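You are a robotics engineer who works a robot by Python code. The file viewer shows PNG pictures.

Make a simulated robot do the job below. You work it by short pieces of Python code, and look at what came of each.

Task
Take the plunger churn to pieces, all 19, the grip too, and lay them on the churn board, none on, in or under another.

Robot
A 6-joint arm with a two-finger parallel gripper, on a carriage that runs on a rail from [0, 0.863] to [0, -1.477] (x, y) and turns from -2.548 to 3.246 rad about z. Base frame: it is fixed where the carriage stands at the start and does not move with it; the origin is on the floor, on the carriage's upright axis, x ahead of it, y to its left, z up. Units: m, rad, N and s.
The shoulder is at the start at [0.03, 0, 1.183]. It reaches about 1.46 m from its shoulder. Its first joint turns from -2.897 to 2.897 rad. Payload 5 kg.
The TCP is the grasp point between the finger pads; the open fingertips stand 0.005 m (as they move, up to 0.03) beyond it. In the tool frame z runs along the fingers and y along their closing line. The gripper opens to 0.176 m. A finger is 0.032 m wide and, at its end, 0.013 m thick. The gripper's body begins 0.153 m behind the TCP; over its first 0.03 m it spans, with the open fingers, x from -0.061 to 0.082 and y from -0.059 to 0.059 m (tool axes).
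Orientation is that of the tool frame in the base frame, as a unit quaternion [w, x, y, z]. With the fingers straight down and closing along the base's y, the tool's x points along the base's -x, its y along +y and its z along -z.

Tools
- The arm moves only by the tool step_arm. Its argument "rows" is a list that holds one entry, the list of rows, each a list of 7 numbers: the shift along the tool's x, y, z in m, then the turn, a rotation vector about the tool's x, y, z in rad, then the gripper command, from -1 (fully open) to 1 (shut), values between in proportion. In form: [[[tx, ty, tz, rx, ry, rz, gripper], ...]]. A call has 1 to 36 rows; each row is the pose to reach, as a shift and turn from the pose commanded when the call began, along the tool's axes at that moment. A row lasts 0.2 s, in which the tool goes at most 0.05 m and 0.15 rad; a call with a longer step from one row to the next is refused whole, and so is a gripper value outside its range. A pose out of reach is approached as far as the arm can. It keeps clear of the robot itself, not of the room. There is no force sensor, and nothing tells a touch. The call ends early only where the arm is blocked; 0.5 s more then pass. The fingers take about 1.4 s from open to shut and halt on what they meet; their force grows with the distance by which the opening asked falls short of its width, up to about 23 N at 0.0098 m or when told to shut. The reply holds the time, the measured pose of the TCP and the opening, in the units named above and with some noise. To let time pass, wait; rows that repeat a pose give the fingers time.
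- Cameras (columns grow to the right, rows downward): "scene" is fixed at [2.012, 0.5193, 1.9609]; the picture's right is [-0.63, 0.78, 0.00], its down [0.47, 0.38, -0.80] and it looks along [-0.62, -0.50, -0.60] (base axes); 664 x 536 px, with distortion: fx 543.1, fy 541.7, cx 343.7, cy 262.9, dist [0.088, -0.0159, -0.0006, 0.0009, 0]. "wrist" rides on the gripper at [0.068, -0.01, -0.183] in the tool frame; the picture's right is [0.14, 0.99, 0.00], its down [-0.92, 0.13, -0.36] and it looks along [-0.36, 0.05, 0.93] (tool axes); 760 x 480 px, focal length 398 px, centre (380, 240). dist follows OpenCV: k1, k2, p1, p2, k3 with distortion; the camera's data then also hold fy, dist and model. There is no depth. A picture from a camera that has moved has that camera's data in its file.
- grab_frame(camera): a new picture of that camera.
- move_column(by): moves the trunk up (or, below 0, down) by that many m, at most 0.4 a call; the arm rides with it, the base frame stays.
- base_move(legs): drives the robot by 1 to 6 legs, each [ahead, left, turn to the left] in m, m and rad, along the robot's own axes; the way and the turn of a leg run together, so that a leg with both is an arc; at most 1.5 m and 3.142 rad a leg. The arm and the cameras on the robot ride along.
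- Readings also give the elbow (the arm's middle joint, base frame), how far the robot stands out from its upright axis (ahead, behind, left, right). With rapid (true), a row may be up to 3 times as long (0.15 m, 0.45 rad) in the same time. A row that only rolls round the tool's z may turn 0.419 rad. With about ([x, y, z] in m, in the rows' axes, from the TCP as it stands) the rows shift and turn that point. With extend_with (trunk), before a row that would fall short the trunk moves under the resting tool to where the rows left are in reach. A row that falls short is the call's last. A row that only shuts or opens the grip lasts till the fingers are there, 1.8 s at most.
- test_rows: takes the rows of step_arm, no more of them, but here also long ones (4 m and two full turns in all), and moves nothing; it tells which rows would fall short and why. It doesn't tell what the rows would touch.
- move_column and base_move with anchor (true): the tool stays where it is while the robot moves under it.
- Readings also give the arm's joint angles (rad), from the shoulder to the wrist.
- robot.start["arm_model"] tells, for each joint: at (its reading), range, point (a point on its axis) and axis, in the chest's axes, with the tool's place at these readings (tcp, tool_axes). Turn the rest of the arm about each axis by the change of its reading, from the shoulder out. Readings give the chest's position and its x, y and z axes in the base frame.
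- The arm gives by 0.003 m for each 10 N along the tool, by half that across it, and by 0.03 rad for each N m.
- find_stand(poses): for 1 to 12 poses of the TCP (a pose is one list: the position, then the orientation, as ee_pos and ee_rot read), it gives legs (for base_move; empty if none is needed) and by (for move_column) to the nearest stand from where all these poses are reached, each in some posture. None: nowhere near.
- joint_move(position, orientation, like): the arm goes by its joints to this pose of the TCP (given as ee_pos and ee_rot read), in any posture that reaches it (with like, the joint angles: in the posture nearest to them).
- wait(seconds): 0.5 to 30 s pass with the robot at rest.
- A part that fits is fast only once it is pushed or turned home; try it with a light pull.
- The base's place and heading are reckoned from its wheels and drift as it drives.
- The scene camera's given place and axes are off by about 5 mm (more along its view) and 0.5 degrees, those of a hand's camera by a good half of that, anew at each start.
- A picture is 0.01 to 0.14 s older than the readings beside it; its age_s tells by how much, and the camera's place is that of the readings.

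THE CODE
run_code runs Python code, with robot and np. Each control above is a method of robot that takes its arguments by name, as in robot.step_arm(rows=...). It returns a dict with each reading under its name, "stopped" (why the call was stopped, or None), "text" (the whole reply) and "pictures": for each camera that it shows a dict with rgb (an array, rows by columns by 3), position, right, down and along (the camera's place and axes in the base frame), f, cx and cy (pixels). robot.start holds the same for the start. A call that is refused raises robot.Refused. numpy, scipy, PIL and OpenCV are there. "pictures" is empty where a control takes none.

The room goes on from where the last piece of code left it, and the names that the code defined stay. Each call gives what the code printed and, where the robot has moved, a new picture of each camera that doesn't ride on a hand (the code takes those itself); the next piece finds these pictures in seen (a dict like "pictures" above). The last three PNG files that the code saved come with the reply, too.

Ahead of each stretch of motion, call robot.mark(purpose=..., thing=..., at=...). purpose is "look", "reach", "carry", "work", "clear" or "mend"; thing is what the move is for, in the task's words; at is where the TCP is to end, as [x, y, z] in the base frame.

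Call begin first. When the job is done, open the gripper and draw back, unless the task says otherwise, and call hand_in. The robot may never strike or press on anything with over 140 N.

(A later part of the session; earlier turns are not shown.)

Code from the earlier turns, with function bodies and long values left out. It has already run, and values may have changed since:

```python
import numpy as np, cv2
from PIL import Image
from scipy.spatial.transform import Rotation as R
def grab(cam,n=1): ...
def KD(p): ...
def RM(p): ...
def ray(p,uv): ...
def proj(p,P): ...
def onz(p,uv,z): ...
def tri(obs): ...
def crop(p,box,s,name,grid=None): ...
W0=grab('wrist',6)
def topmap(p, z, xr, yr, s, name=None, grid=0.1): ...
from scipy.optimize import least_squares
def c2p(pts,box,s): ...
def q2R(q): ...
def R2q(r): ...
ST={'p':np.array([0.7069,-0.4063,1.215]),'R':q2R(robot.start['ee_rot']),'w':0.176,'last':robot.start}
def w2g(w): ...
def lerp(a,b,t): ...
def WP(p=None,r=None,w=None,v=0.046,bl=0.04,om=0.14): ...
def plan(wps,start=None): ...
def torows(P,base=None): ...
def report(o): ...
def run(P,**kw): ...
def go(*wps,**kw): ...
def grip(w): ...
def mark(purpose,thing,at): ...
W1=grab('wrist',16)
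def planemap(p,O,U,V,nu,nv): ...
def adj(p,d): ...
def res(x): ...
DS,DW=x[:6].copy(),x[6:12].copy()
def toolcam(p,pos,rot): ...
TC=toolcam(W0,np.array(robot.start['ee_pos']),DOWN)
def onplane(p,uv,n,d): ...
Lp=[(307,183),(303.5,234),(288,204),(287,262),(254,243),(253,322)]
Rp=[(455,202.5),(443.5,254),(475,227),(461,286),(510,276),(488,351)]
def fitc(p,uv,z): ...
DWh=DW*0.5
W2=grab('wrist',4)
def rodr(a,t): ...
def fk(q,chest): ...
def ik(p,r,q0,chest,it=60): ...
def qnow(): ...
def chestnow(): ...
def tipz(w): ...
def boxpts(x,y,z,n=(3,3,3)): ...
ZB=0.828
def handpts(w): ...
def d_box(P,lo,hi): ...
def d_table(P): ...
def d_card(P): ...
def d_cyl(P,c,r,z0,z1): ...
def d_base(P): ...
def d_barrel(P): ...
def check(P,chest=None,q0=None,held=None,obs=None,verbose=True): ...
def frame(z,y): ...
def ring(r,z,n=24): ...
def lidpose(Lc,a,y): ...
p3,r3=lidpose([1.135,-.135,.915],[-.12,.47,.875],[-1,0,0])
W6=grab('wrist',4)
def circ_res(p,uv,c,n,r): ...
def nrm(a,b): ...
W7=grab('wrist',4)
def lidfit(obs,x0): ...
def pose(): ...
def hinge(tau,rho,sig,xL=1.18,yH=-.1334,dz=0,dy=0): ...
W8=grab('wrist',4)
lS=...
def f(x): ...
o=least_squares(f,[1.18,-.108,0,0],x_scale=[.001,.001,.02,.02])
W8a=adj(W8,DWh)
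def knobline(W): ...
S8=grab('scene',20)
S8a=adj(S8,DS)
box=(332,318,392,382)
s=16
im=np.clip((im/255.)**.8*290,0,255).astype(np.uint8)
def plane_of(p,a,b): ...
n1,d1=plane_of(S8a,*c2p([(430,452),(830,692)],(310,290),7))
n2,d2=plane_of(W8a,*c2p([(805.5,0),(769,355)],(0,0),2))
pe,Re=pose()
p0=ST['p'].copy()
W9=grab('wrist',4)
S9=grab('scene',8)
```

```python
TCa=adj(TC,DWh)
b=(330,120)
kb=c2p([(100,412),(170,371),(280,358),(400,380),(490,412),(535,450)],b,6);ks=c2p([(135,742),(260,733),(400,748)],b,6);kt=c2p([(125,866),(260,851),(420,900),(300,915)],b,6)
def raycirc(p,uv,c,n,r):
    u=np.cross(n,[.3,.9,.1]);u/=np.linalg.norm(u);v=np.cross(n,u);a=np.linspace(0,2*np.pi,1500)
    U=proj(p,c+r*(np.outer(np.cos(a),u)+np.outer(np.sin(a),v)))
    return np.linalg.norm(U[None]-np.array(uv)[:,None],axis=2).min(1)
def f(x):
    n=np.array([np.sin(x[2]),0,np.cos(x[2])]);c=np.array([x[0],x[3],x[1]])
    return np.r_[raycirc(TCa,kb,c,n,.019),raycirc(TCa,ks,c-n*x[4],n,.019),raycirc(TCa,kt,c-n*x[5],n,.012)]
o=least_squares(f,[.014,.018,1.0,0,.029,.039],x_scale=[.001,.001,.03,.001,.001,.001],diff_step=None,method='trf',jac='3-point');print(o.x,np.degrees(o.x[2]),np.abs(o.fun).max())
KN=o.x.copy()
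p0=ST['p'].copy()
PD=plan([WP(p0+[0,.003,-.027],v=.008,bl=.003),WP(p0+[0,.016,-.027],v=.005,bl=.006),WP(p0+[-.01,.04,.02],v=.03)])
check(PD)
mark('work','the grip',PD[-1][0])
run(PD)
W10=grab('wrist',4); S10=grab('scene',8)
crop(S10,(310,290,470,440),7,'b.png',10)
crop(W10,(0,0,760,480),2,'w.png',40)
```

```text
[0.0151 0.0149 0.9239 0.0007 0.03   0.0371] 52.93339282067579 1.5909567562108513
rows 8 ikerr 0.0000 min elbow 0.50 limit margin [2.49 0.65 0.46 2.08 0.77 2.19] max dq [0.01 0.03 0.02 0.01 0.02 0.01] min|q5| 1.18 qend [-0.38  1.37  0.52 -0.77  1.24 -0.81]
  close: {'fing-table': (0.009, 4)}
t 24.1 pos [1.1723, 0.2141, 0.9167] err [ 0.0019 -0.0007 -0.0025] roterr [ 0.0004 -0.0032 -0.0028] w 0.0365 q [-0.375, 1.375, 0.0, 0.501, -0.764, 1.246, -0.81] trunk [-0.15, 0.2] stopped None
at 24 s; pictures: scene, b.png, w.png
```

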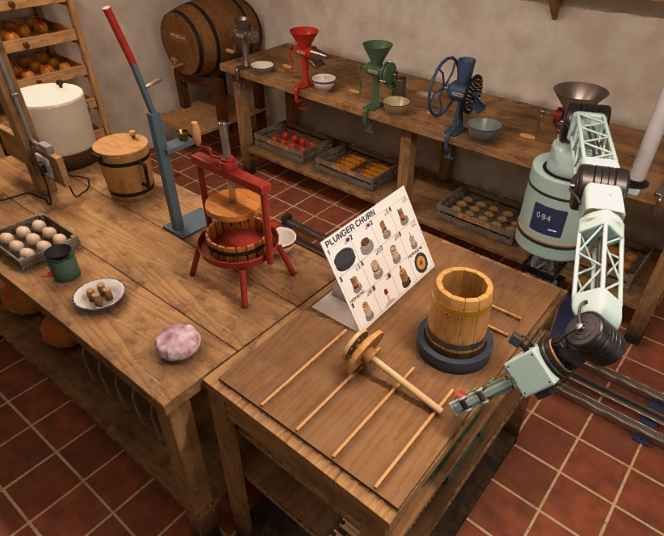

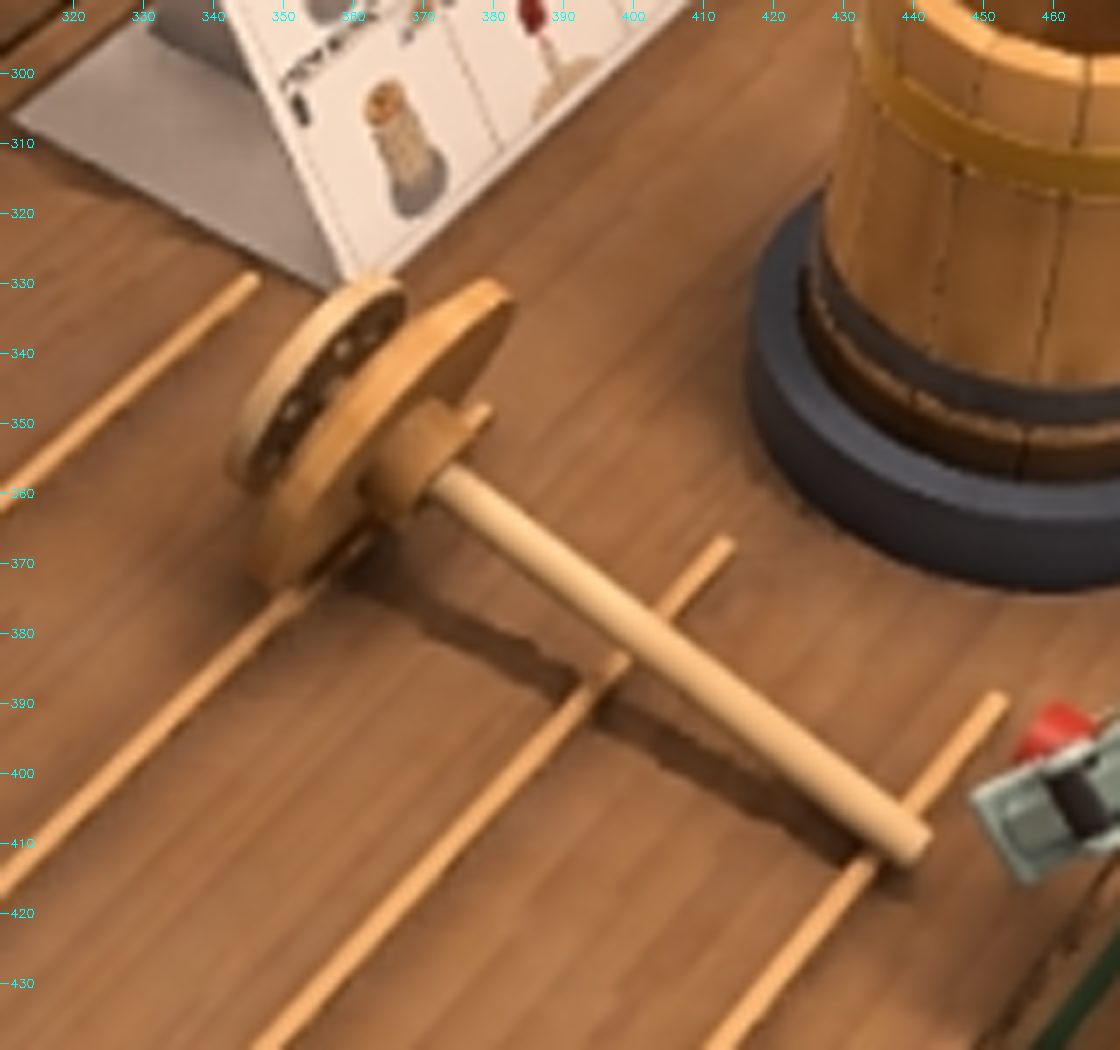

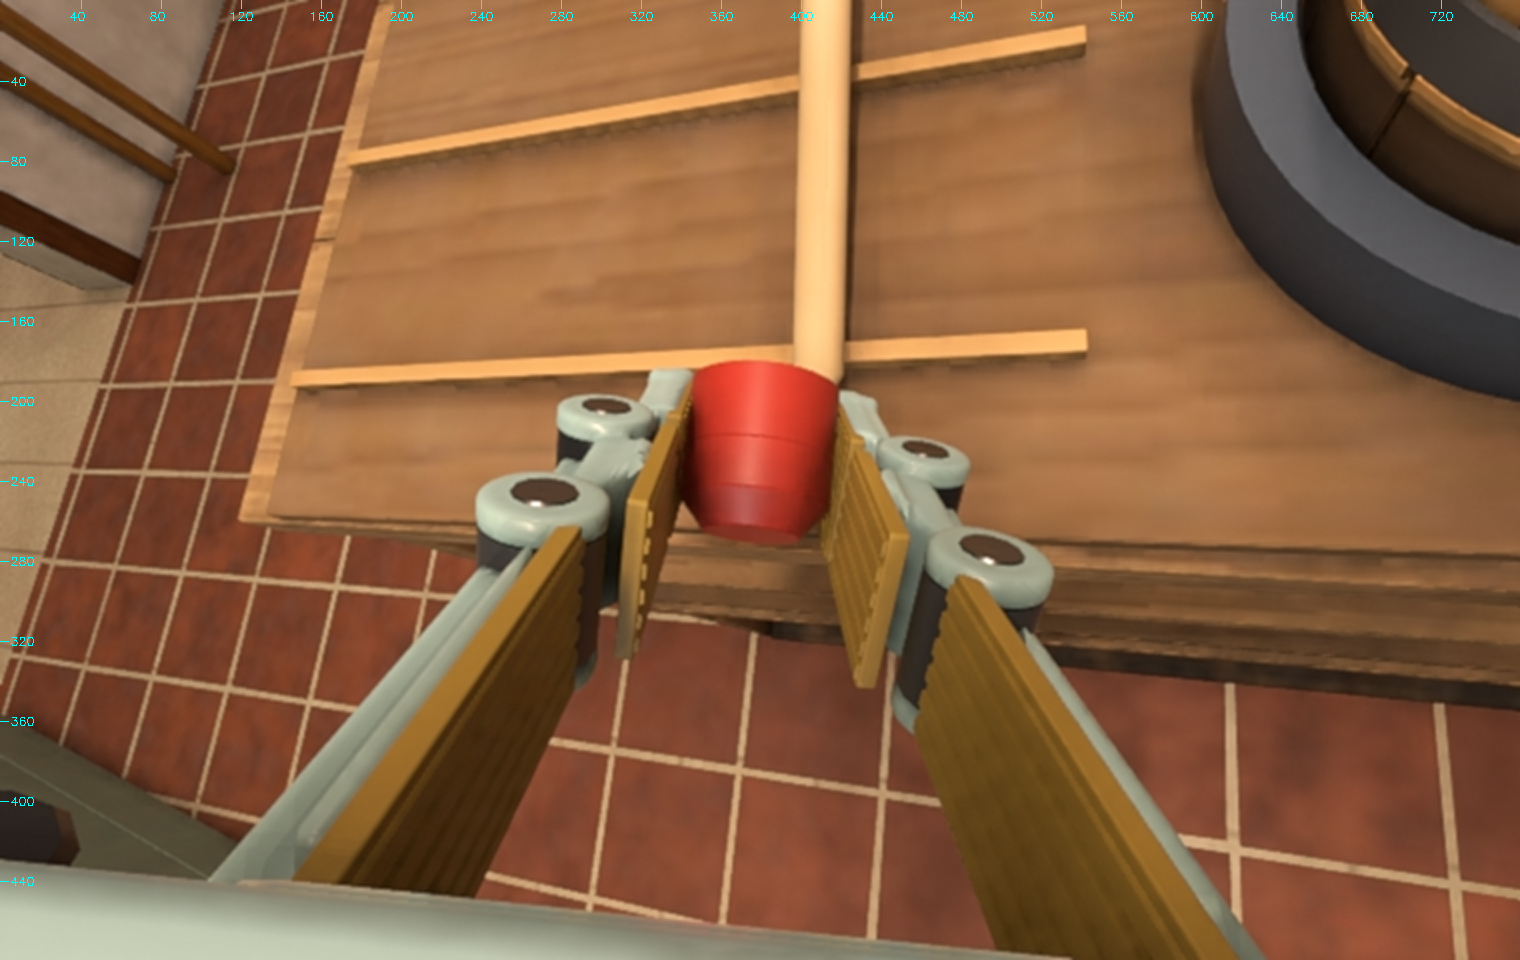

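```python
def knobpose(xy,az,dz=0):
    t=KN[2];a=np.radians(az);h=np.array([np.cos(a),np.sin(a),0])
    z=h*np.sin(t)+np.array([0,0,-np.cos(t)]); r=frame(z,np.cross([0,0,1],h))
    return np.array([xy[0],xy[1],ZB+.0105+dz])-r.apply([KN[0],0,KN[1]]),r
for az in(0,30,60,90):
    p,r=knobpose((.685,.155),az); print(az,np.degrees((ST['R'].inv()*r).magnitude()),r.apply([np.sin(KN[2]),0,np.cos(KN[2])]))
az=45
pk,rk=knobpose((.685,.155),az)
def mid(r0,r1,t): return r0*R.from_rotvec((r0.inv()*r1).as_rotvec()*t)
PE=plan([WP([1.05,.255,.96],mid(ST['R'],rk,.2),bl=.06),WP([.83,.25,.96],mid(ST['R'],rk,.62),bl=.06),WP(pk+[0,0,.045],rk,bl=.025),WP(pk,v=.015)])
Q,_,_=check(PE)
```

```text
0 106.27764155726457 [ 0.  0. -1.]
30 94.0208180360794 [ 0.  0. -1.]
60 88.32204741757798 [ 0.  0. -1.]
90 90.4999018547633 [-0.  0. -1.]
rows 16 ikerr 0.0000 min elbow 0.50 limit margin [ 2.48  0.68  0.08  0.35  0.76 -0.38] max dq [0.09 0.12 0.24 2.08 0.22 2.06] min|q5| 0.01 qend [ 0.07  0.95  2.48  2.41  1.12 -3.38]
  close: {'fing-table': (0.001, 15)}
at 24 s; pictures: none, as the robot has not moved
```

```python
pk,rk=knobpose((.685,.155),88)
PE=plan([WP([1.04,.26,.97],mid(ST['R'],rk,.15),bl=.07),WP([.80,.25,.97],mid(ST['R'],rk,.55),bl=.07),WP(pk+[0,0,.045],rk,bl=.025),WP(pk,v=.015)])
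Q,m,e=check(PE)
ok=e<1e-3 and np.abs(np.diff(Q,axis=0)).max()<.3 and min(v[0] for kk,v in m.items() if kk!=('fing','table'))>.015
print(ok)
if ok:
    mark('carry','the grip',pk)
    run(PE)
    W11=grab('wrist',4); crop(W11,(0,0,760,480),2,'w.png',40)
```

```text
rows 17 ikerr 0.0000 min elbow 0.50 limit margin [2.47 0.68 0.47 1.51 0.76 0.  ] max dq [0.08 0.12 0.22 0.49 0.14 0.52] min|q5| 0.34 qend [ 0.17  0.95  2.07  1.35  0.94 -3.  ]
  close: {'fing-table': (0.001, 16)}
False
at 24 s; pictures: none, as the robot has not moved
```

```python
for az in(100,110,120,130):
    pk,rk=knobpose((.685,.155),az)
    PE=plan([WP([1.04,.26,.97],mid(ST['R'],rk,.15),bl=.07),WP([.79,.25,.97],mid(ST['R'],rk,.55),bl=.07),WP(pk+[0,0,.045],rk,bl=.025),WP(pk,v=.015)])
    print(az);Q,m,e=check(PE)
```

```text
100
rows 17 ikerr 0.0000 min elbow 0.50 limit margin [2.47 0.68 0.47 1.76 0.76 0.11] max dq [0.08 0.12 0.22 0.38 0.13 0.42] min|q5| 0.43 qend [ 0.15  0.98  1.95  1.1   1.01 -2.9 ]
  close: {'fing-table': (0.001, 16)}
110
rows 18 ikerr 0.0000 min elbow 0.50 limit margin [2.47 0.68 0.47 1.93 0.76 0.16] max dq [0.07 0.11 0.21 0.29 0.12 0.33] min|q5| 0.50 qend [ 0.13  1.    1.84  0.93  1.08 -2.84]
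  close: {'fing-table': (0.001, 17)}
120
rows 18 ikerr 0.0000 min elbow 0.50 limit margin [2.47 0.68 0.47 2.08 0.76 0.19] max dq [0.06 0.11 0.21 0.24 0.12 0.29] min|q5| 0.57 qend [ 0.1   1.03  1.74  0.78  1.17 -2.81]
  close: {'fing-table': (0.001, 17), 'body-barrel': (0.033, 12)}
130
rows 18 ikerr 0.0000 min elbow 0.50 limit margin [2.47 0.68 0.47 2.1  0.73 0.19] max dq [0.05 0.12 0.21 0.2  0.12 0.26] min|q5| 0.63 qend [ 0.06  1.05  1.65  0.65  1.26 -2.81]
  close: {'fing-table': (0.001, 17), 'body-base': (0.03, 17), 'body-barrel': (0.007, 13), 'arm-barrel': (0.007, 17)}
at 24 s; pictures: none, as the robot has not moved
```

```python
pk,rk=knobpose((.685,.155),112)
PE=plan([WP([1.04,.26,.97],mid(ST['R'],rk,.15),bl=.07),WP([.79,.25,.97],mid(ST['R'],rk,.55),bl=.07,om=.12),WP(pk+[0,0,.045],rk,bl=.025,om=.12),WP(pk+[0,0,.001],v=.015)])
Q,m,e=check(PE)
mark('carry','the grip',pk)
run(PE)
W11=grab('wrist',4); crop(W11,(0,0,760,480),2,'w.png',40)
S10a=adj(S10,DS);W10a=adj(W10,DWh)
n1,d1=plane_of(S10a,*c2p([(470,497),(880,820)],(310,290),7))
n2,d2=plane_of(W10a,*c2p([(825,0),(818.5,340)],(0,0),2))
A_=[np.linalg.solve(np.array([n1,n2,[0,1,0]]),[d1,d2,y]) for y in(-.1,.15)];print(A_)
ra=(A_[1]-A_[0])/np.linalg.norm(A_[1]-A_[0]);print(ra)
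def onrod(y): return A_[0]+ra*(y+.1)/ra[1]
box=(332,318,392,382);s=16
S11=grab('scene',16);S11a=adj(S11,DS)
im=cv2.resize(S11['rgb'][box[1]:box[3],box[0]:box[2]],None,fx=s,fy=s,interpolation=cv2.INTER_CUBIC)
im=np.clip((im/255.)**.8*290,0,255).astype(np.uint8); Image.fromarray(im).save('a.png')
for y in(.16,.165,.17,.175): print(y,(proj(S10a,onrod(y))[0]+.5-(310,290))*7)
```

```text
rows 19 ikerr 0.0000 min elbow 0.50 limit margin [2.47 0.68 0.47 1.96 0.76 0.17] max dq [0.06 0.11 0.21 0.24 0.11 0.28] min|q5| 0.51 qend [ 0.12  1.    1.82  0.9   1.1  -2.83]
  close: {'fing-table': (0.002, 18)}
t 28.1 pos [0.6864, 0.1524, 0.8632] err [ 0.0004 -0.      0.0027] roterr [ 0.0052  0.001  -0.0008] w 0.0365 q [0.124, 1.004, 0.0, 1.819, 0.897, 1.11, -2.833] trunk [-0.15, 0.2] stopped None
[array([ 1.186 , -0.1   ,  0.9021]), array([1.1827, 0.15  , 0.8452])]
[-0.0131  0.975  -0.2216]
0.16 [910.8862 844.3837]
0.165 [922.8286 853.8136]
0.17 [934.8084 863.2742]
0.175 [946.826  872.7655]
at 28 s; pictures: scene, w.png, a.png
```

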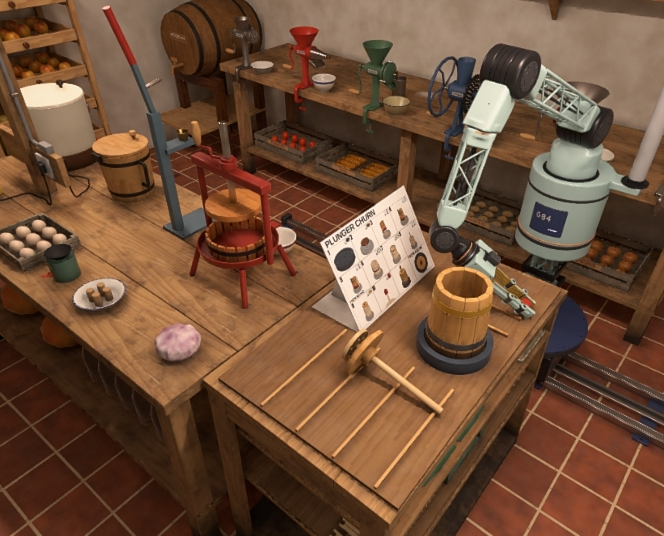

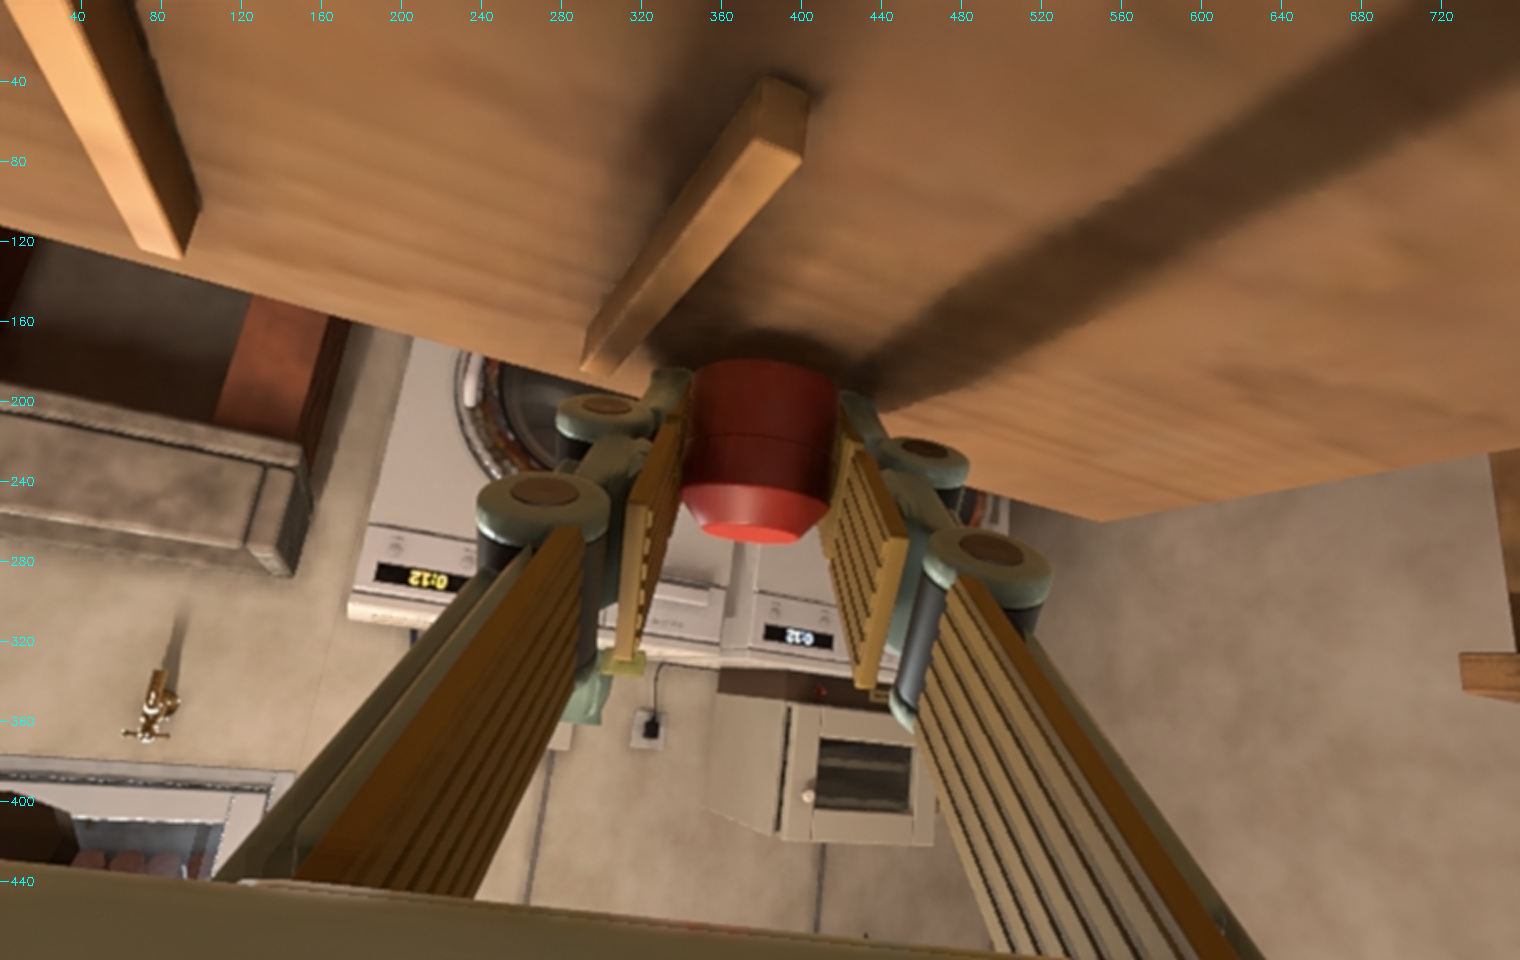

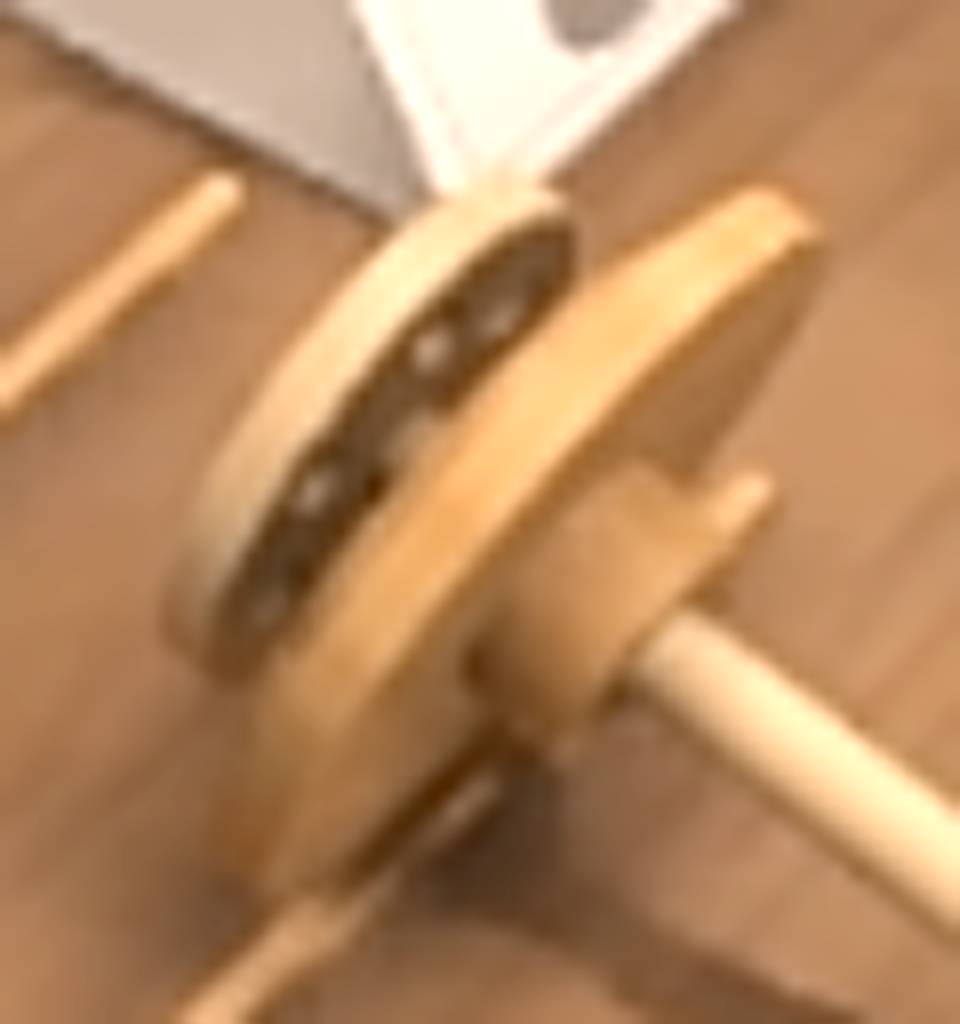

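```python
b=(332,318)
ht=c2p([(575,250),(540,218),(480,245),(390,335),(300,450),(235,570),(215,640),(240,680)],b,16)
hb=c2p([(500,178),(440,198),(340,290),(240,440),(170,570),(165,630)],b,16)
lt=c2p([(818,235),(740,275),(620,395),(500,530),(380,690),(295,840)],b,16)
lb=c2p([(760,186),(660,235),(540,335),(420,465),(310,620),(240,780)],b,16)
o=least_squares(lambda x:np.r_[raycirc(S11a,ht,onrod(x[0]),ra,x[2]),raycirc(S11a,hb,onrod(x[1]),ra,x[2])],[-.11,-.12,.048],x_scale=.001,diff_step=1e-3);print('head',o.x,np.abs(o.fun).max())
for uv in(lt,lb):
    o=least_squares(lambda x:raycirc(S11a,uv,onrod(x[0])+[0,0,.002],ra,.0728),[-.08],x_scale=.001,diff_step=1e-3);print('lid',o.x,np.abs(o.fun).max())
# wrist-only bundle: slat corners seen from very different hand poses
VW={'0':W0,'1':W1,'2':W2,'6':W6,'7':W7,'8':W8,'10':W10,'11':W11}
h=lambda x,y:(x/2-.5,y/2-.5)
feat=[{'0':(697,198.5),'11':h(779,147)},{'0':(671,258),'1':(416,70.5),'2':(394,21.8)},
 {'1':(487.5,80),'2':(480.3,33.7),'11':h(160,252),'0':(734,265)},{'1':(502.5,6.5),'11':h(594,371)},
 {'6':h(778,598),'7':h(878,699),'8':h(1116,147),'10':h(1085,34),'0':(586,392)},
 {'6':h(745,796),'7':h(861,932),'8':h(1122,511),'10':h(1086,340)},
 {'6':h(244,507),'7':h(319,632),'8':h(304,247),'10':h(350,157),'1':(343.5,415.5)},
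 {'6':h(198,695),'8':h(236,495),'10':h(292,377),'1':(404.5,421.5)},
 {'6':h(286,336),'7':h(354,454),'8':h(359,44),'1':(283,410)},{'6':h(329,168),'7':h(388,281),'1':(219.5,403)}]
def res(x,show=False):
    cs={k:adj(v,x) for k,v in VW.items()};out=[x[:3]/.003,x[3:]/.005]
    for d in feat:
        X,_=tri([(cs[k],np.array(v)) for k,v in d.items()])
        if show: print(X,np.round(np.abs(_).max(),1))
        for k,v in d.items(): out.append((proj(cs[k],X)[0]-v)/1.2)
    c=adj(TC,x);L=onplane(c,Lp,[0,1,0],-.04);Rr=onplane(c,Rp,[0,1,0],.04)
    out.append([(L[:2,2].mean()-Rr[:2,2].mean())/.002,(L[:2,0].mean()+Rr[:2,0].mean())/.001,(L[4:,2].mean()-Rr[4:,2].mean())/.002,(L[4:,0].mean()+Rr[4:,0].mean())/.002])
    if show: print(L[:2],Rr[:2])
    return np.concatenate(out)
o=least_squares(res,DWh,x_scale=.002,loss='soft_l1');print(o.x,DWh);res(o.x,True);DWn=o.x
c=adj(W11,DWn);top=onz(c,[h(756,138),h(801,158)],.836);print(top)
for z in(.827,.828,.829,.83,.831): print(z,onz(c,[h(764,76),h(808,93)],z))
```

```text
head [-0.1027 -0.113   0.0489] 0.718876699495859
lid [-0.0872] 4.962126906056216
lid [-0.0782] 1.3371966416232217
[-0.0003  0.0003 -0.0041  0.0039 -0.0056 -0.0021] [ 0.0006  0.0003  0.0014  0.0006 -0.0012  0.0004]
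[0.7269 0.0722 0.8391] 2.9
[0.8208 0.0684 0.8432] 0.4
[0.8191 0.1685 0.8448] 1.0
[0.7291 0.1672 0.8445] 0.9
[1.095  0.0271 0.8385] 1.3
[1.0934 0.1475 0.8384] 1.2
[1.4427 0.0319 0.8418] 1.4
[1.4407 0.1517 0.8422] 1.5
[ 1.4441 -0.083   0.8425] 1.1
[ 1.444  -0.2025  0.843 ] 1.2
[[ 0.0146 -0.04    0.0219]
 [-0.0153 -0.04    0.0234]] [[ 0.0157  0.04    0.0192]
 [-0.0151  0.04    0.0199]]
[[0.7292 0.0776 0.836 ]
 [0.7212 0.0776 0.836 ]]
0.827 [[0.7303 0.0749 0.827 ]
 [0.7229 0.0741 0.827 ]]
0.828 [[0.7307 0.0739 0.828 ]
 [0.7234 0.0731 0.828 ]]
0.829 [[0.7311 0.0728 0.829 ]
 [0.7239 0.0721 0.829 ]]
0.83 [[0.7315 0.0718 0.83  ]
 [0.7243 0.0711 0.83  ]]
0.831 [[0.7319 0.0708 0.831 ]
 [0.7248 0.0701 0.831 ]]
at 28 s; pictures: none, as the robot has not moved
```

```python
ZB=0.830; DWn=np.array([0.0002,0.0003,-0.0005,0.002,-0.003,-0.0008])
G0=onrod(.065); LG=np.linalg.norm(G0-onrod(-.113)); print(G0,LG)
def rodpose(G,tau,psi,rel=65):
    t,s,e=np.radians([tau,psi,rel]); a=np.array([0,np.sin(t),np.cos(t)]); b0=np.array([0,-np.cos(t),np.sin(t)]); b=b0*np.cos(s)+np.array([-1,0,0])*np.sin(s)
    r=frame(-(np.cos(e)*a+np.sin(e)*b),np.cross(b,a)*-1)
    return np.array(G)-r.apply([0,0,.017]),r
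pg,rg=rodpose(G0,102.8,19); print(rg.as_matrix().T, r3.as_matrix().T)
start=(ST['p'],ST['R'],.05)
PF=plan([WP(ST['p']+[.005,-.012,.06],bl=.03,v=.035),WP([.79,.25,.98],mid(ST['R'],rg,.42),w=.045,bl=.07,om=.12),WP([1.06,.25,.98],mid(ST['R'],rg,.9),bl=.07),WP(pg-rg.apply([0,0,.06]),rg,w=.04,bl=.03),WP(pg,v=.02)],start)
Q,m,e=check(PF)
e_=np.radians(65); ad=np.array([-np.sin(e_),0,-np.cos(e_)])
print('axis in tool',rg.inv().apply(ra),ad)
def rodheld(ad):
    u=np.array([0,1,0]);v=np.cross(ad,u);an=np.linspace(0,2*np.pi,20,endpoint=False);c=np.array([0,0,.017]);C=np.outer(np.cos(an),u)+np.outer(np.sin(an),v)
    return np.vstack([c-ad*LG+.049*C,c-ad*(LG-.024)+.073*C,c-ad*(LG-.044)+.073*C,[c+ad*.1]])
PG=plan([WP(*rodpose([1.185,.047,.912],86,20),v=.03,bl=.02),WP(*rodpose([1.185,.015,.952],70,22),v=.035,bl=.02),WP(*rodpose([1.187,-.02,.985],55,26),v=.035,bl=.02),WP(*rodpose([1.19,-.06,1.015],40,38),v=.035,bl=.03,om=.12),
  WP(*rodpose([1.215,-.16,1.06],12,85),bl=.05,om=.12),WP(*rodpose([1.26,-.285,1.05],0,130),om=.12)],(pg,rg,0))
Q2,m,e=check(PG,q0=Q[-1],held=rodheld(ad))
```

```text
[1.1838 0.065  0.8646] 0.18255503508330254
[[ 0.1376  0.7953 -0.5905]
 [ 0.9455  0.0721  0.3175]
 [ 0.2951 -0.602  -0.742 ]] [[ 0.     -0.881   0.4732]
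 [-0.9928 -0.0568 -0.1057]
 [ 0.1199 -0.4698 -0.8746]]
rows 29 ikerr 0.0000 min elbow 0.47 limit margin [ 2.44  0.72  0.43  1.97  0.15 -1.04] max dq [0.04 0.04 0.1  0.09 0.13 0.11] min|q5| 1.11 qend [-0.26  1.34  0.68 -0.82  1.11 -4.04]
  close: {'fing-table': (0.006, 28), 'body-barrel': (-0.036, 5), 'arm-barrel': (0.025, 4)}
axis in tool [ 0.9045 -0.0124 -0.4264] [-0.9063  0.     -0.4226]
rows 25 ikerr 0.0000 min elbow 0.68 limit margin [ 2.61  0.72  0.64 -1.62  0.89 -4.29] max dq [0.06 0.07 0.08 0.31 0.09 0.21] min|q5| 0.34 qend [ 0.08  1.07  1.16  4.48  0.57 -7.29]
  close: {'fing-table': (0.024, 0), 'body-barrel': (0.033, 1), 'held-table': (-0.125, 0)}
at 28 s; pictures: none, as the robot has not moved
```

```python
def rodpose(G,tau,psi,rel=65):
    t,s,e=np.radians([tau,psi,rel]); a=np.array([0,np.sin(t),np.cos(t)]); b0=np.array([0,-np.cos(t),np.sin(t)]); b=b0*np.cos(s)+np.array([-1,0,0])*np.sin(s)
    r=frame(-(np.cos(e)*a+np.sin(e)*b),np.cross(b,a))
    return np.array(G)-r.apply([0,0,.017]),r
pg,rg=rodpose(G0,102.8,19); ad=rg.inv().apply(ra); print(ad)
PF=plan([WP(ST['p']+[0,-.004,.06],bl=.03,v=.035),WP([.75,.25,.98],mid(ST['R'],rg,.42),w=.045,bl=.07,om=.12),WP([1.06,.25,.98],mid(ST['R'],rg,.9),bl=.07),WP(pg-rg.apply([0,0,.06]),rg,w=.04,bl=.03),WP(pg,v=.02)],start)
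Q,m,e=check(PF)
for rel,psi,X in[(65,58,1.36),(65,45,1.33),(50,58,1.33),(50,70,1.36),(45,90,1.33)]:
    PG=plan([WP(*rodpose([1.185,.047,.912],86,20),v=.03,bl=.02),WP(*rodpose([1.185,.015,.952],70,22),v=.035,bl=.02),WP(*rodpose([1.187,-.02,.985],55,25,(rel+65)/2),v=.035,bl=.02),WP(*rodpose([1.19,-.055,1.015],40,30,rel),v=.035,bl=.03,om=.12),
      WP(*rodpose([1.25,-.02,1.06],15,45,rel),bl=.05,om=.12),WP(*rodpose([X,.088,1.05],0,psi,rel),om=.12)],(pg,rg,0))
    print(rel,psi,X);Q2,m,e=check(PG,q0=Q[-1],held=rodheld(np.array([-np.sin(e_),0,-np.cos(e_)])))
```

```text
[-0.9045  0.0124 -0.4264]
rows 21 ikerr 0.0000 min elbow 0.68 limit margin [2.47 0.72 0.64 1.97 0.87 0.17] max dq [0.07 0.08 0.15 0.26 0.12 0.29] min|q5| 0.56 qend [-0.26  1.34  0.68 -0.82  1.11 -0.9 ]
  close: {'fing-table': (0.006, 20)}
65 58 1.36
rows 17 ikerr 0.0000 min elbow 0.68 limit margin [2.61 0.72 0.64 1.38 0.89 1.09] max dq [0.06 0.07 0.08 0.21 0.09 0.15] min|q5| 0.57 qend [ 0.08  1.21  0.83  1.48  0.57 -1.77]
  close: {'fing-table': (0.024, 0), 'body-barrel': (0.033, 1), 'held-table': (-0.005, 0)}
65 45 1.33
rows 17 ikerr 0.0000 min elbow 0.68 limit margin [2.61 0.72 0.64 1.53 0.89 1.1 ] max dq [0.06 0.07 0.12 0.2  0.09 0.14] min|q5| 0.73 qend [ 0.13  1.26  0.7   1.33  0.83 -1.72]
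  close: {'fing-table': (0.024, 0), 'body-barrel': (0.033, 1), 'held-table': (-0.005, 0)}
50 58 1.33
rows 15 ikerr 0.0000 min elbow 0.68 limit margin [2.61 0.72 0.64 2.02 0.89 1.6 ] max dq [0.06 0.07 0.08 0.18 0.09 0.12] min|q5| 0.63 qend [ 0.05  1.17  0.74  0.84  0.63 -1.16]
  close: {'fing-table': (0.025, 0), 'body-barrel': (0.033, 1), 'held-table': (-0.005, 0)}
50 70 1.36
rows 17 ikerr 0.0000 min elbow 0.68 limit margin [2.61 0.72 0.64 2.04 0.89 1.6 ] max dq [0.06 0.07 0.07 0.18 0.09 0.17] min|q5| 0.47 qend [ 0.    1.19  0.72  0.62  0.47 -0.79]
  close: {'fing-table': (0.024, 0), 'body-barrel': (0.033, 1), 'held-table': (-0.005, 0)}
45 90 1.33
rows 19 ikerr 0.0000 min elbow 0.68 limit margin [2.61 0.72 0.64 2.04 0.89 1.72] max dq [0.05 0.07 0.08 0.19 0.09 0.3 ] min|q5| 0.40 qend [-0.08  1.11  0.84 -0.15  0.41  0.2 ]
  close: {'fing-table': (0.024, 0), 'body-barrel': (0.033, 1), 'held-table': (-0.005, 0), 'held-card': (0.037, 6)}
at 28 s; pictures: none, as the robot has not moved
```

```python
mark('clear','the grip',ST['p']+[0,0,.06])
grip(.05)
W12=grab('wrist',2)
mark('reach','the plunger',pg)
run(PF)
W13=grab('wrist',4);S13=grab('scene',6)
Image.fromarray(np.vstack([W12['rgb'],W13['rgb']])).save('w.png')
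crop(S13,(330,270,570,430),5,'b.png',20)
pe,Re=pose();Wa=adj(W13,DWn);print(proj(Wa,[onrod(y) for y in(.0,.065,.15)]))
```

```text
t 28.9 pos [0.6864, 0.1526, 0.8628] err [0.0004 0.0002 0.0023] roterr [ 0.0059 -0.0027  0.0004] w 0.0501 q [0.124, 1.004, 0.0, 1.82, 0.899, 1.107, -2.836] trunk [-0.15, 0.2] stopped None
t 33.6 pos [1.1798, 0.076, 0.8755] err [ 0.001   0.0008 -0.0017] roterr [ 0.0015  0.001  -0.0019] w 0.0406 q [-0.257, 1.347, 0.0, 0.663, -0.817, 1.121, -0.908] trunk [-0.15, 0.2] stopped None
[[396.4651 100.9867]
 [382.7297 222.4662]
 [363.8398 389.5336]]
at 34 s; pictures: scene, w.png, b.png
```

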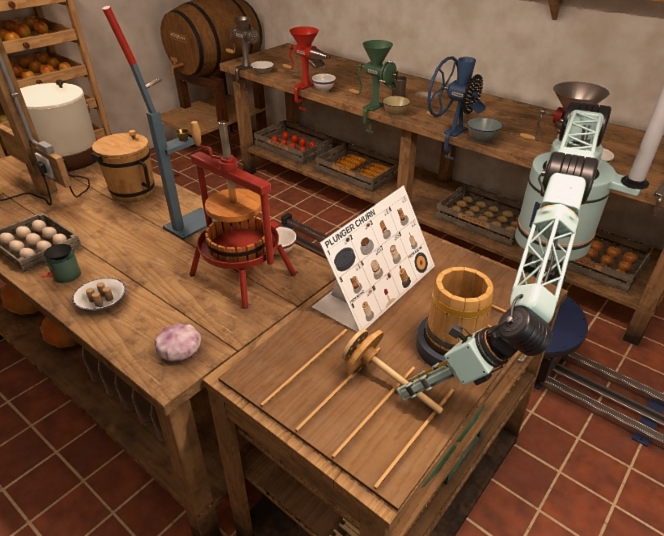

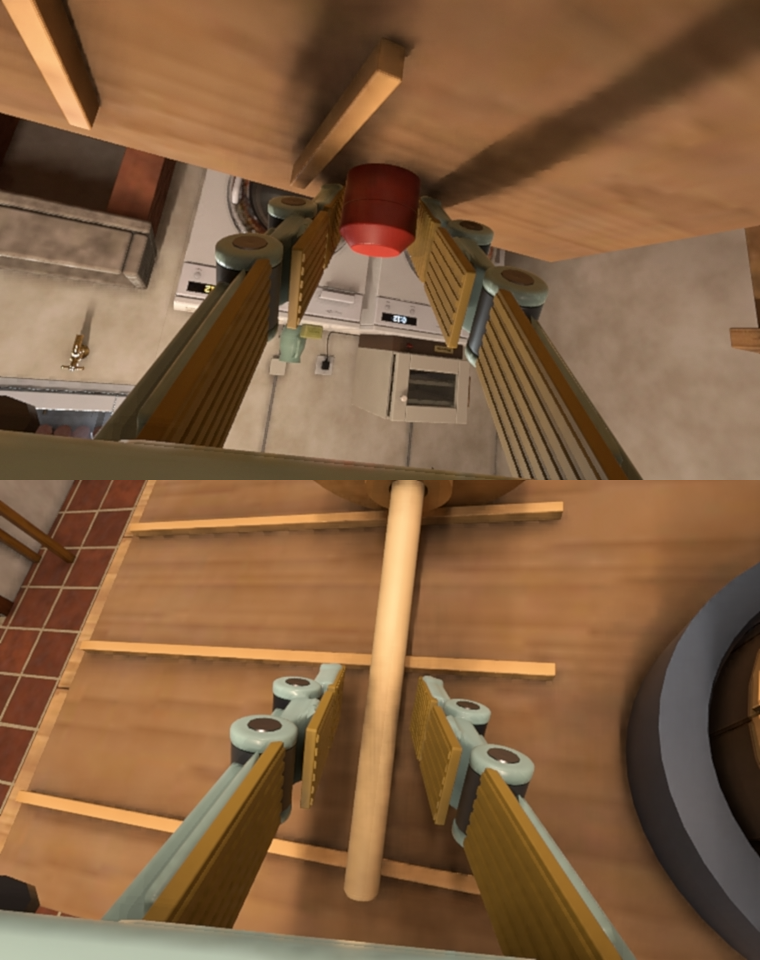

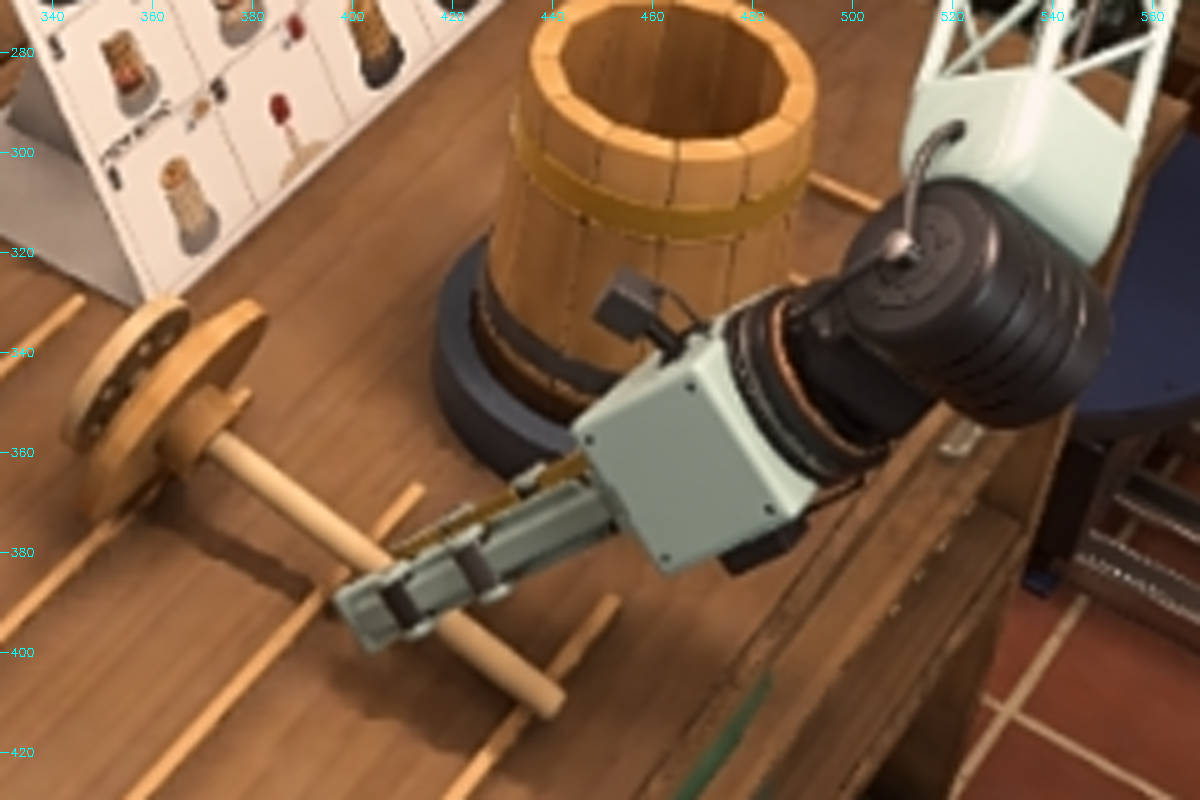

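```python
grip(0)
rel,psi,X=65,58,1.36
PG=plan([WP(*rodpose([1.185,.047,.912],86,20),v=.03,bl=.02),WP(*rodpose([1.185,.015,.953],70,22),v=.035,bl=.02),WP(*rodpose([1.187,-.02,.987],55,25),v=.035,bl=.02),WP(*rodpose([1.19,-.055,1.017],40,30),v=.035,bl=.03,om=.12),
      WP(*rodpose([1.25,-.02,1.06],15,45),bl=.05,om=.12),WP(*rodpose([X,.088,1.045],0,psi),om=.12,v=.04)])
mark('carry','the plunger with its lid',rodpose([X,.088,1.013],0,psi)[0])
run(PG)
W14=grab('wrist',4);S14=grab('scene',8)
crop(W14,(0,0,760,480),2,'w.png',40)
crop(S14,(330,320,450,480),7,'b.png',10)
```

```text
t 34.3 pos [1.1786, 0.0747, 0.8771] err [-0.0002 -0.0005 -0.0001] roterr [0.0037 0.0018 0.0012] w 0.0178 q [-0.257, 1.344, 0.0, 0.67, -0.819, 1.117, -0.906] trunk [-0.15, 0.2] stopped None
t 38.3 pos [1.3478, 0.0798, 1.0515] err [ 0.0009 -0.     -0.0007] roterr [ 0.0008 -0.0015 -0.0007] w 0.0178 q [0.075, 1.215, 0.0, 0.833, 1.496, 0.564, -1.782] trunk [-0.15, 0.2] stopped None
at 38 s; pictures: scene, w.png, b.png
```

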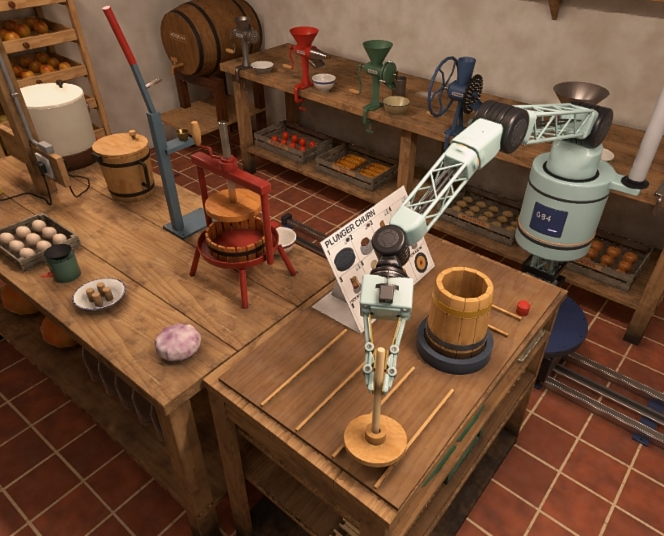

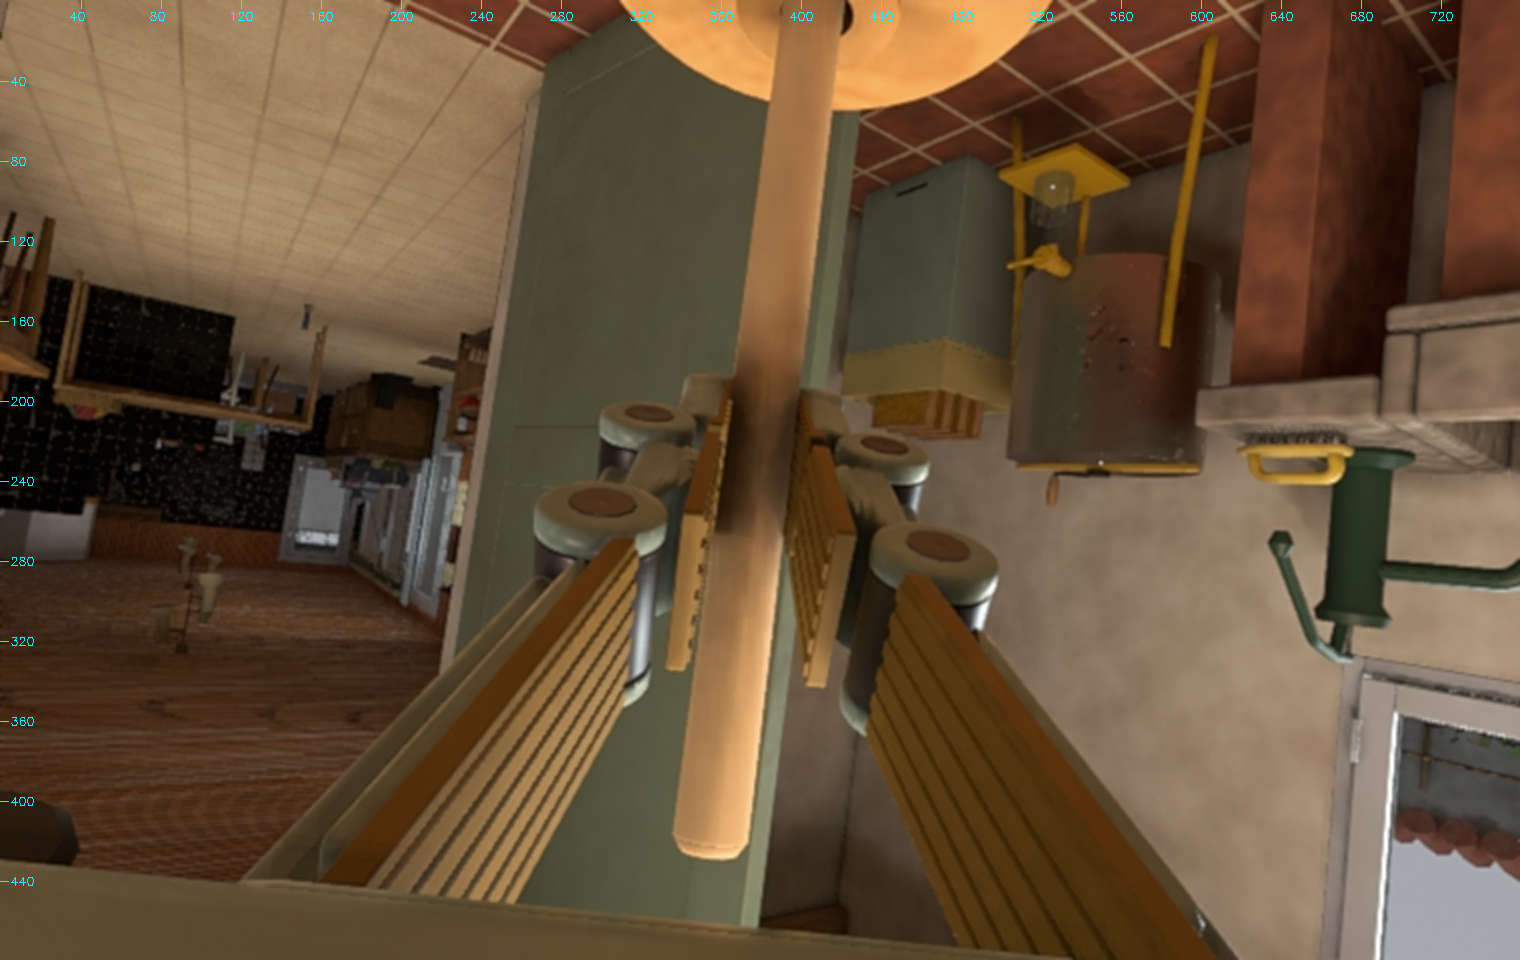

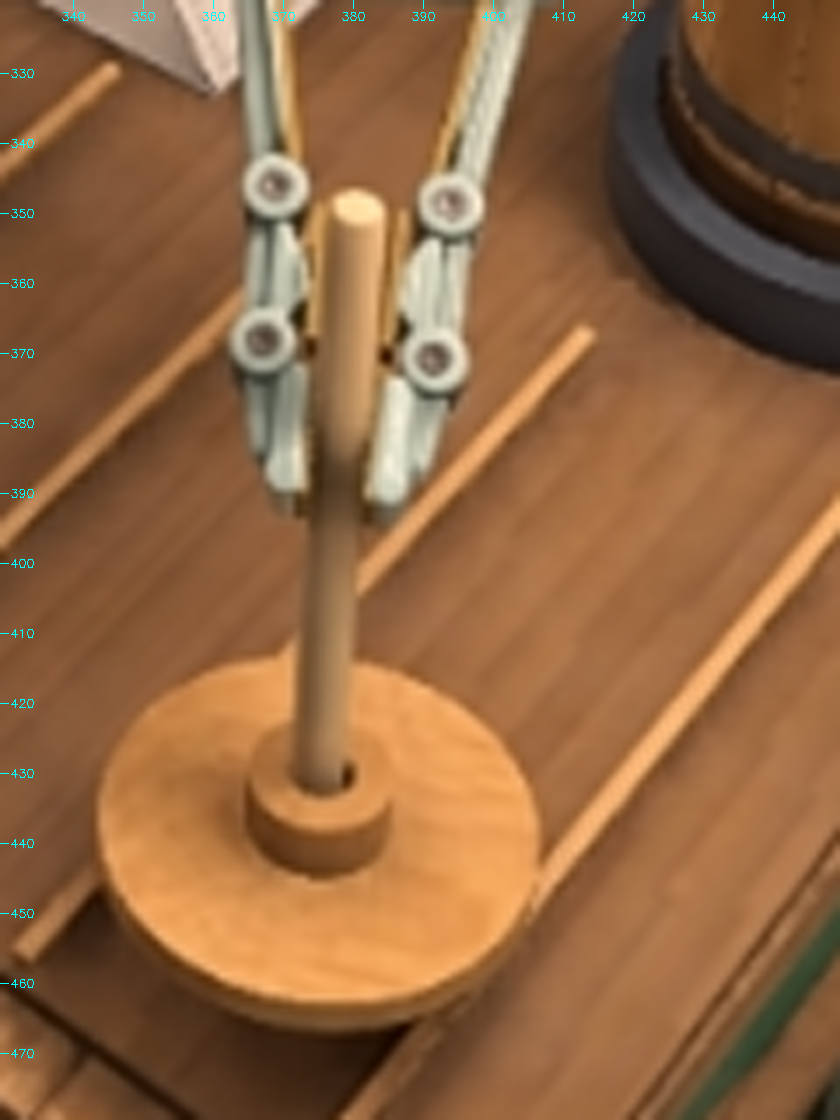

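```python
S14a=adj(S14,DS);W14a=adj(W14,DWn)
tip,e=tri([(S14a,c2p([(357,207)],(330,320),7)[0]),(W14a,np.array(h(711,845)))]);print('tip',tip,e)
lS=c2p([(98,810),(130,730),(210,675),(285,657),(370,660),(480,720),(541,835),(500,935),(420,987),(320,1003),(200,970),(120,895)],(330,320),7)
lW=c2p([(625,3),(700,66),(760,95),(850,110),(950,85),(1030,35)],(0,0),2)
Lc,n,e=lidfit([(S14a,lS),(W14a,lW)],[1.36,.088,.895,0,0]);print(Lc,n,e)
pe,Re=pose();print('G',pe+Re.apply([0,0,.017]),'axis',(tip-Lc)/np.linalg.norm(tip-Lc),np.linalg.norm(tip-Lc))
print('tool frame tip, lid',Re.inv().apply(tip-pe),Re.inv().apply(Lc-pe))
print('slats',onz(S14a,c2p([(585,335),(25,950),(545,885),(345,1115)],(330,320),7),.835))
```

```text
tip [1.3498 0.0827 1.1437] [array([0.2, 0. ]), array([-0.9, -0.2])]
[1.3749 0.0997 0.8894] [-0.1042 -0.1008  0.9894] 0.0014344314078836296
G [1.3609 0.088  1.0443] axis [-0.0981 -0.0663  0.993 ] 0.2561160086802674
tool frame tip, lid [-0.085   0.0014 -0.0359] [0.1329 0.0025 0.0987]
slats [[1.1012 0.0284 0.835 ]
 [1.4453 0.0334 0.835 ]
 [1.3142 0.1525 0.835 ]
 [1.4245 0.1497 0.835 ]]
at 38 s; pictures: none, as the robot has not moved
```

```python
pd,rd=rodpose([1.36,.0895,1.0145],0,58,58.2)
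print(rd.apply(Re.inv().apply((tip-Lc)/np.linalg.norm(tip-Lc))))
PH=plan([WP(pd+[0,0,.016],rd,v=.015,bl=.006,om=.05),WP(pd,v=.008)])
check(PH)
mark('carry','the plunger with its lid',pd)
run(PH)
W15=grab('wrist',4);S15=grab('scene',8)
crop(W15,(0,0,760,480),2,'w.png',40)
crop(S15,(330,330,450,490),7,'b.png',10)
```

```text
[ 0.0039 -0.0029  1.    ]
rows 5 ikerr 0.0000 min elbow 0.73 limit margin [2.79 0.81 0.7  1.37 1.44 1.22] max dq [0.   0.01 0.04 0.13 0.01 0.13] min|q5| 0.56 qend [ 0.06  1.25  0.73  1.18  0.57 -1.47]
  close: {}
t 39.6 pos [1.3488, 0.0827, 1.0276] err [0.0011 0.0009 0.0041] roterr [ 0.0099 -0.0129  0.0015] w 0.0178 q [0.065, 1.251, 0.0, 0.73, 1.203, 0.569, -1.496] trunk [-0.15, 0.2] stopped None
at 40 s; pictures: scene, w.png, b.png
```

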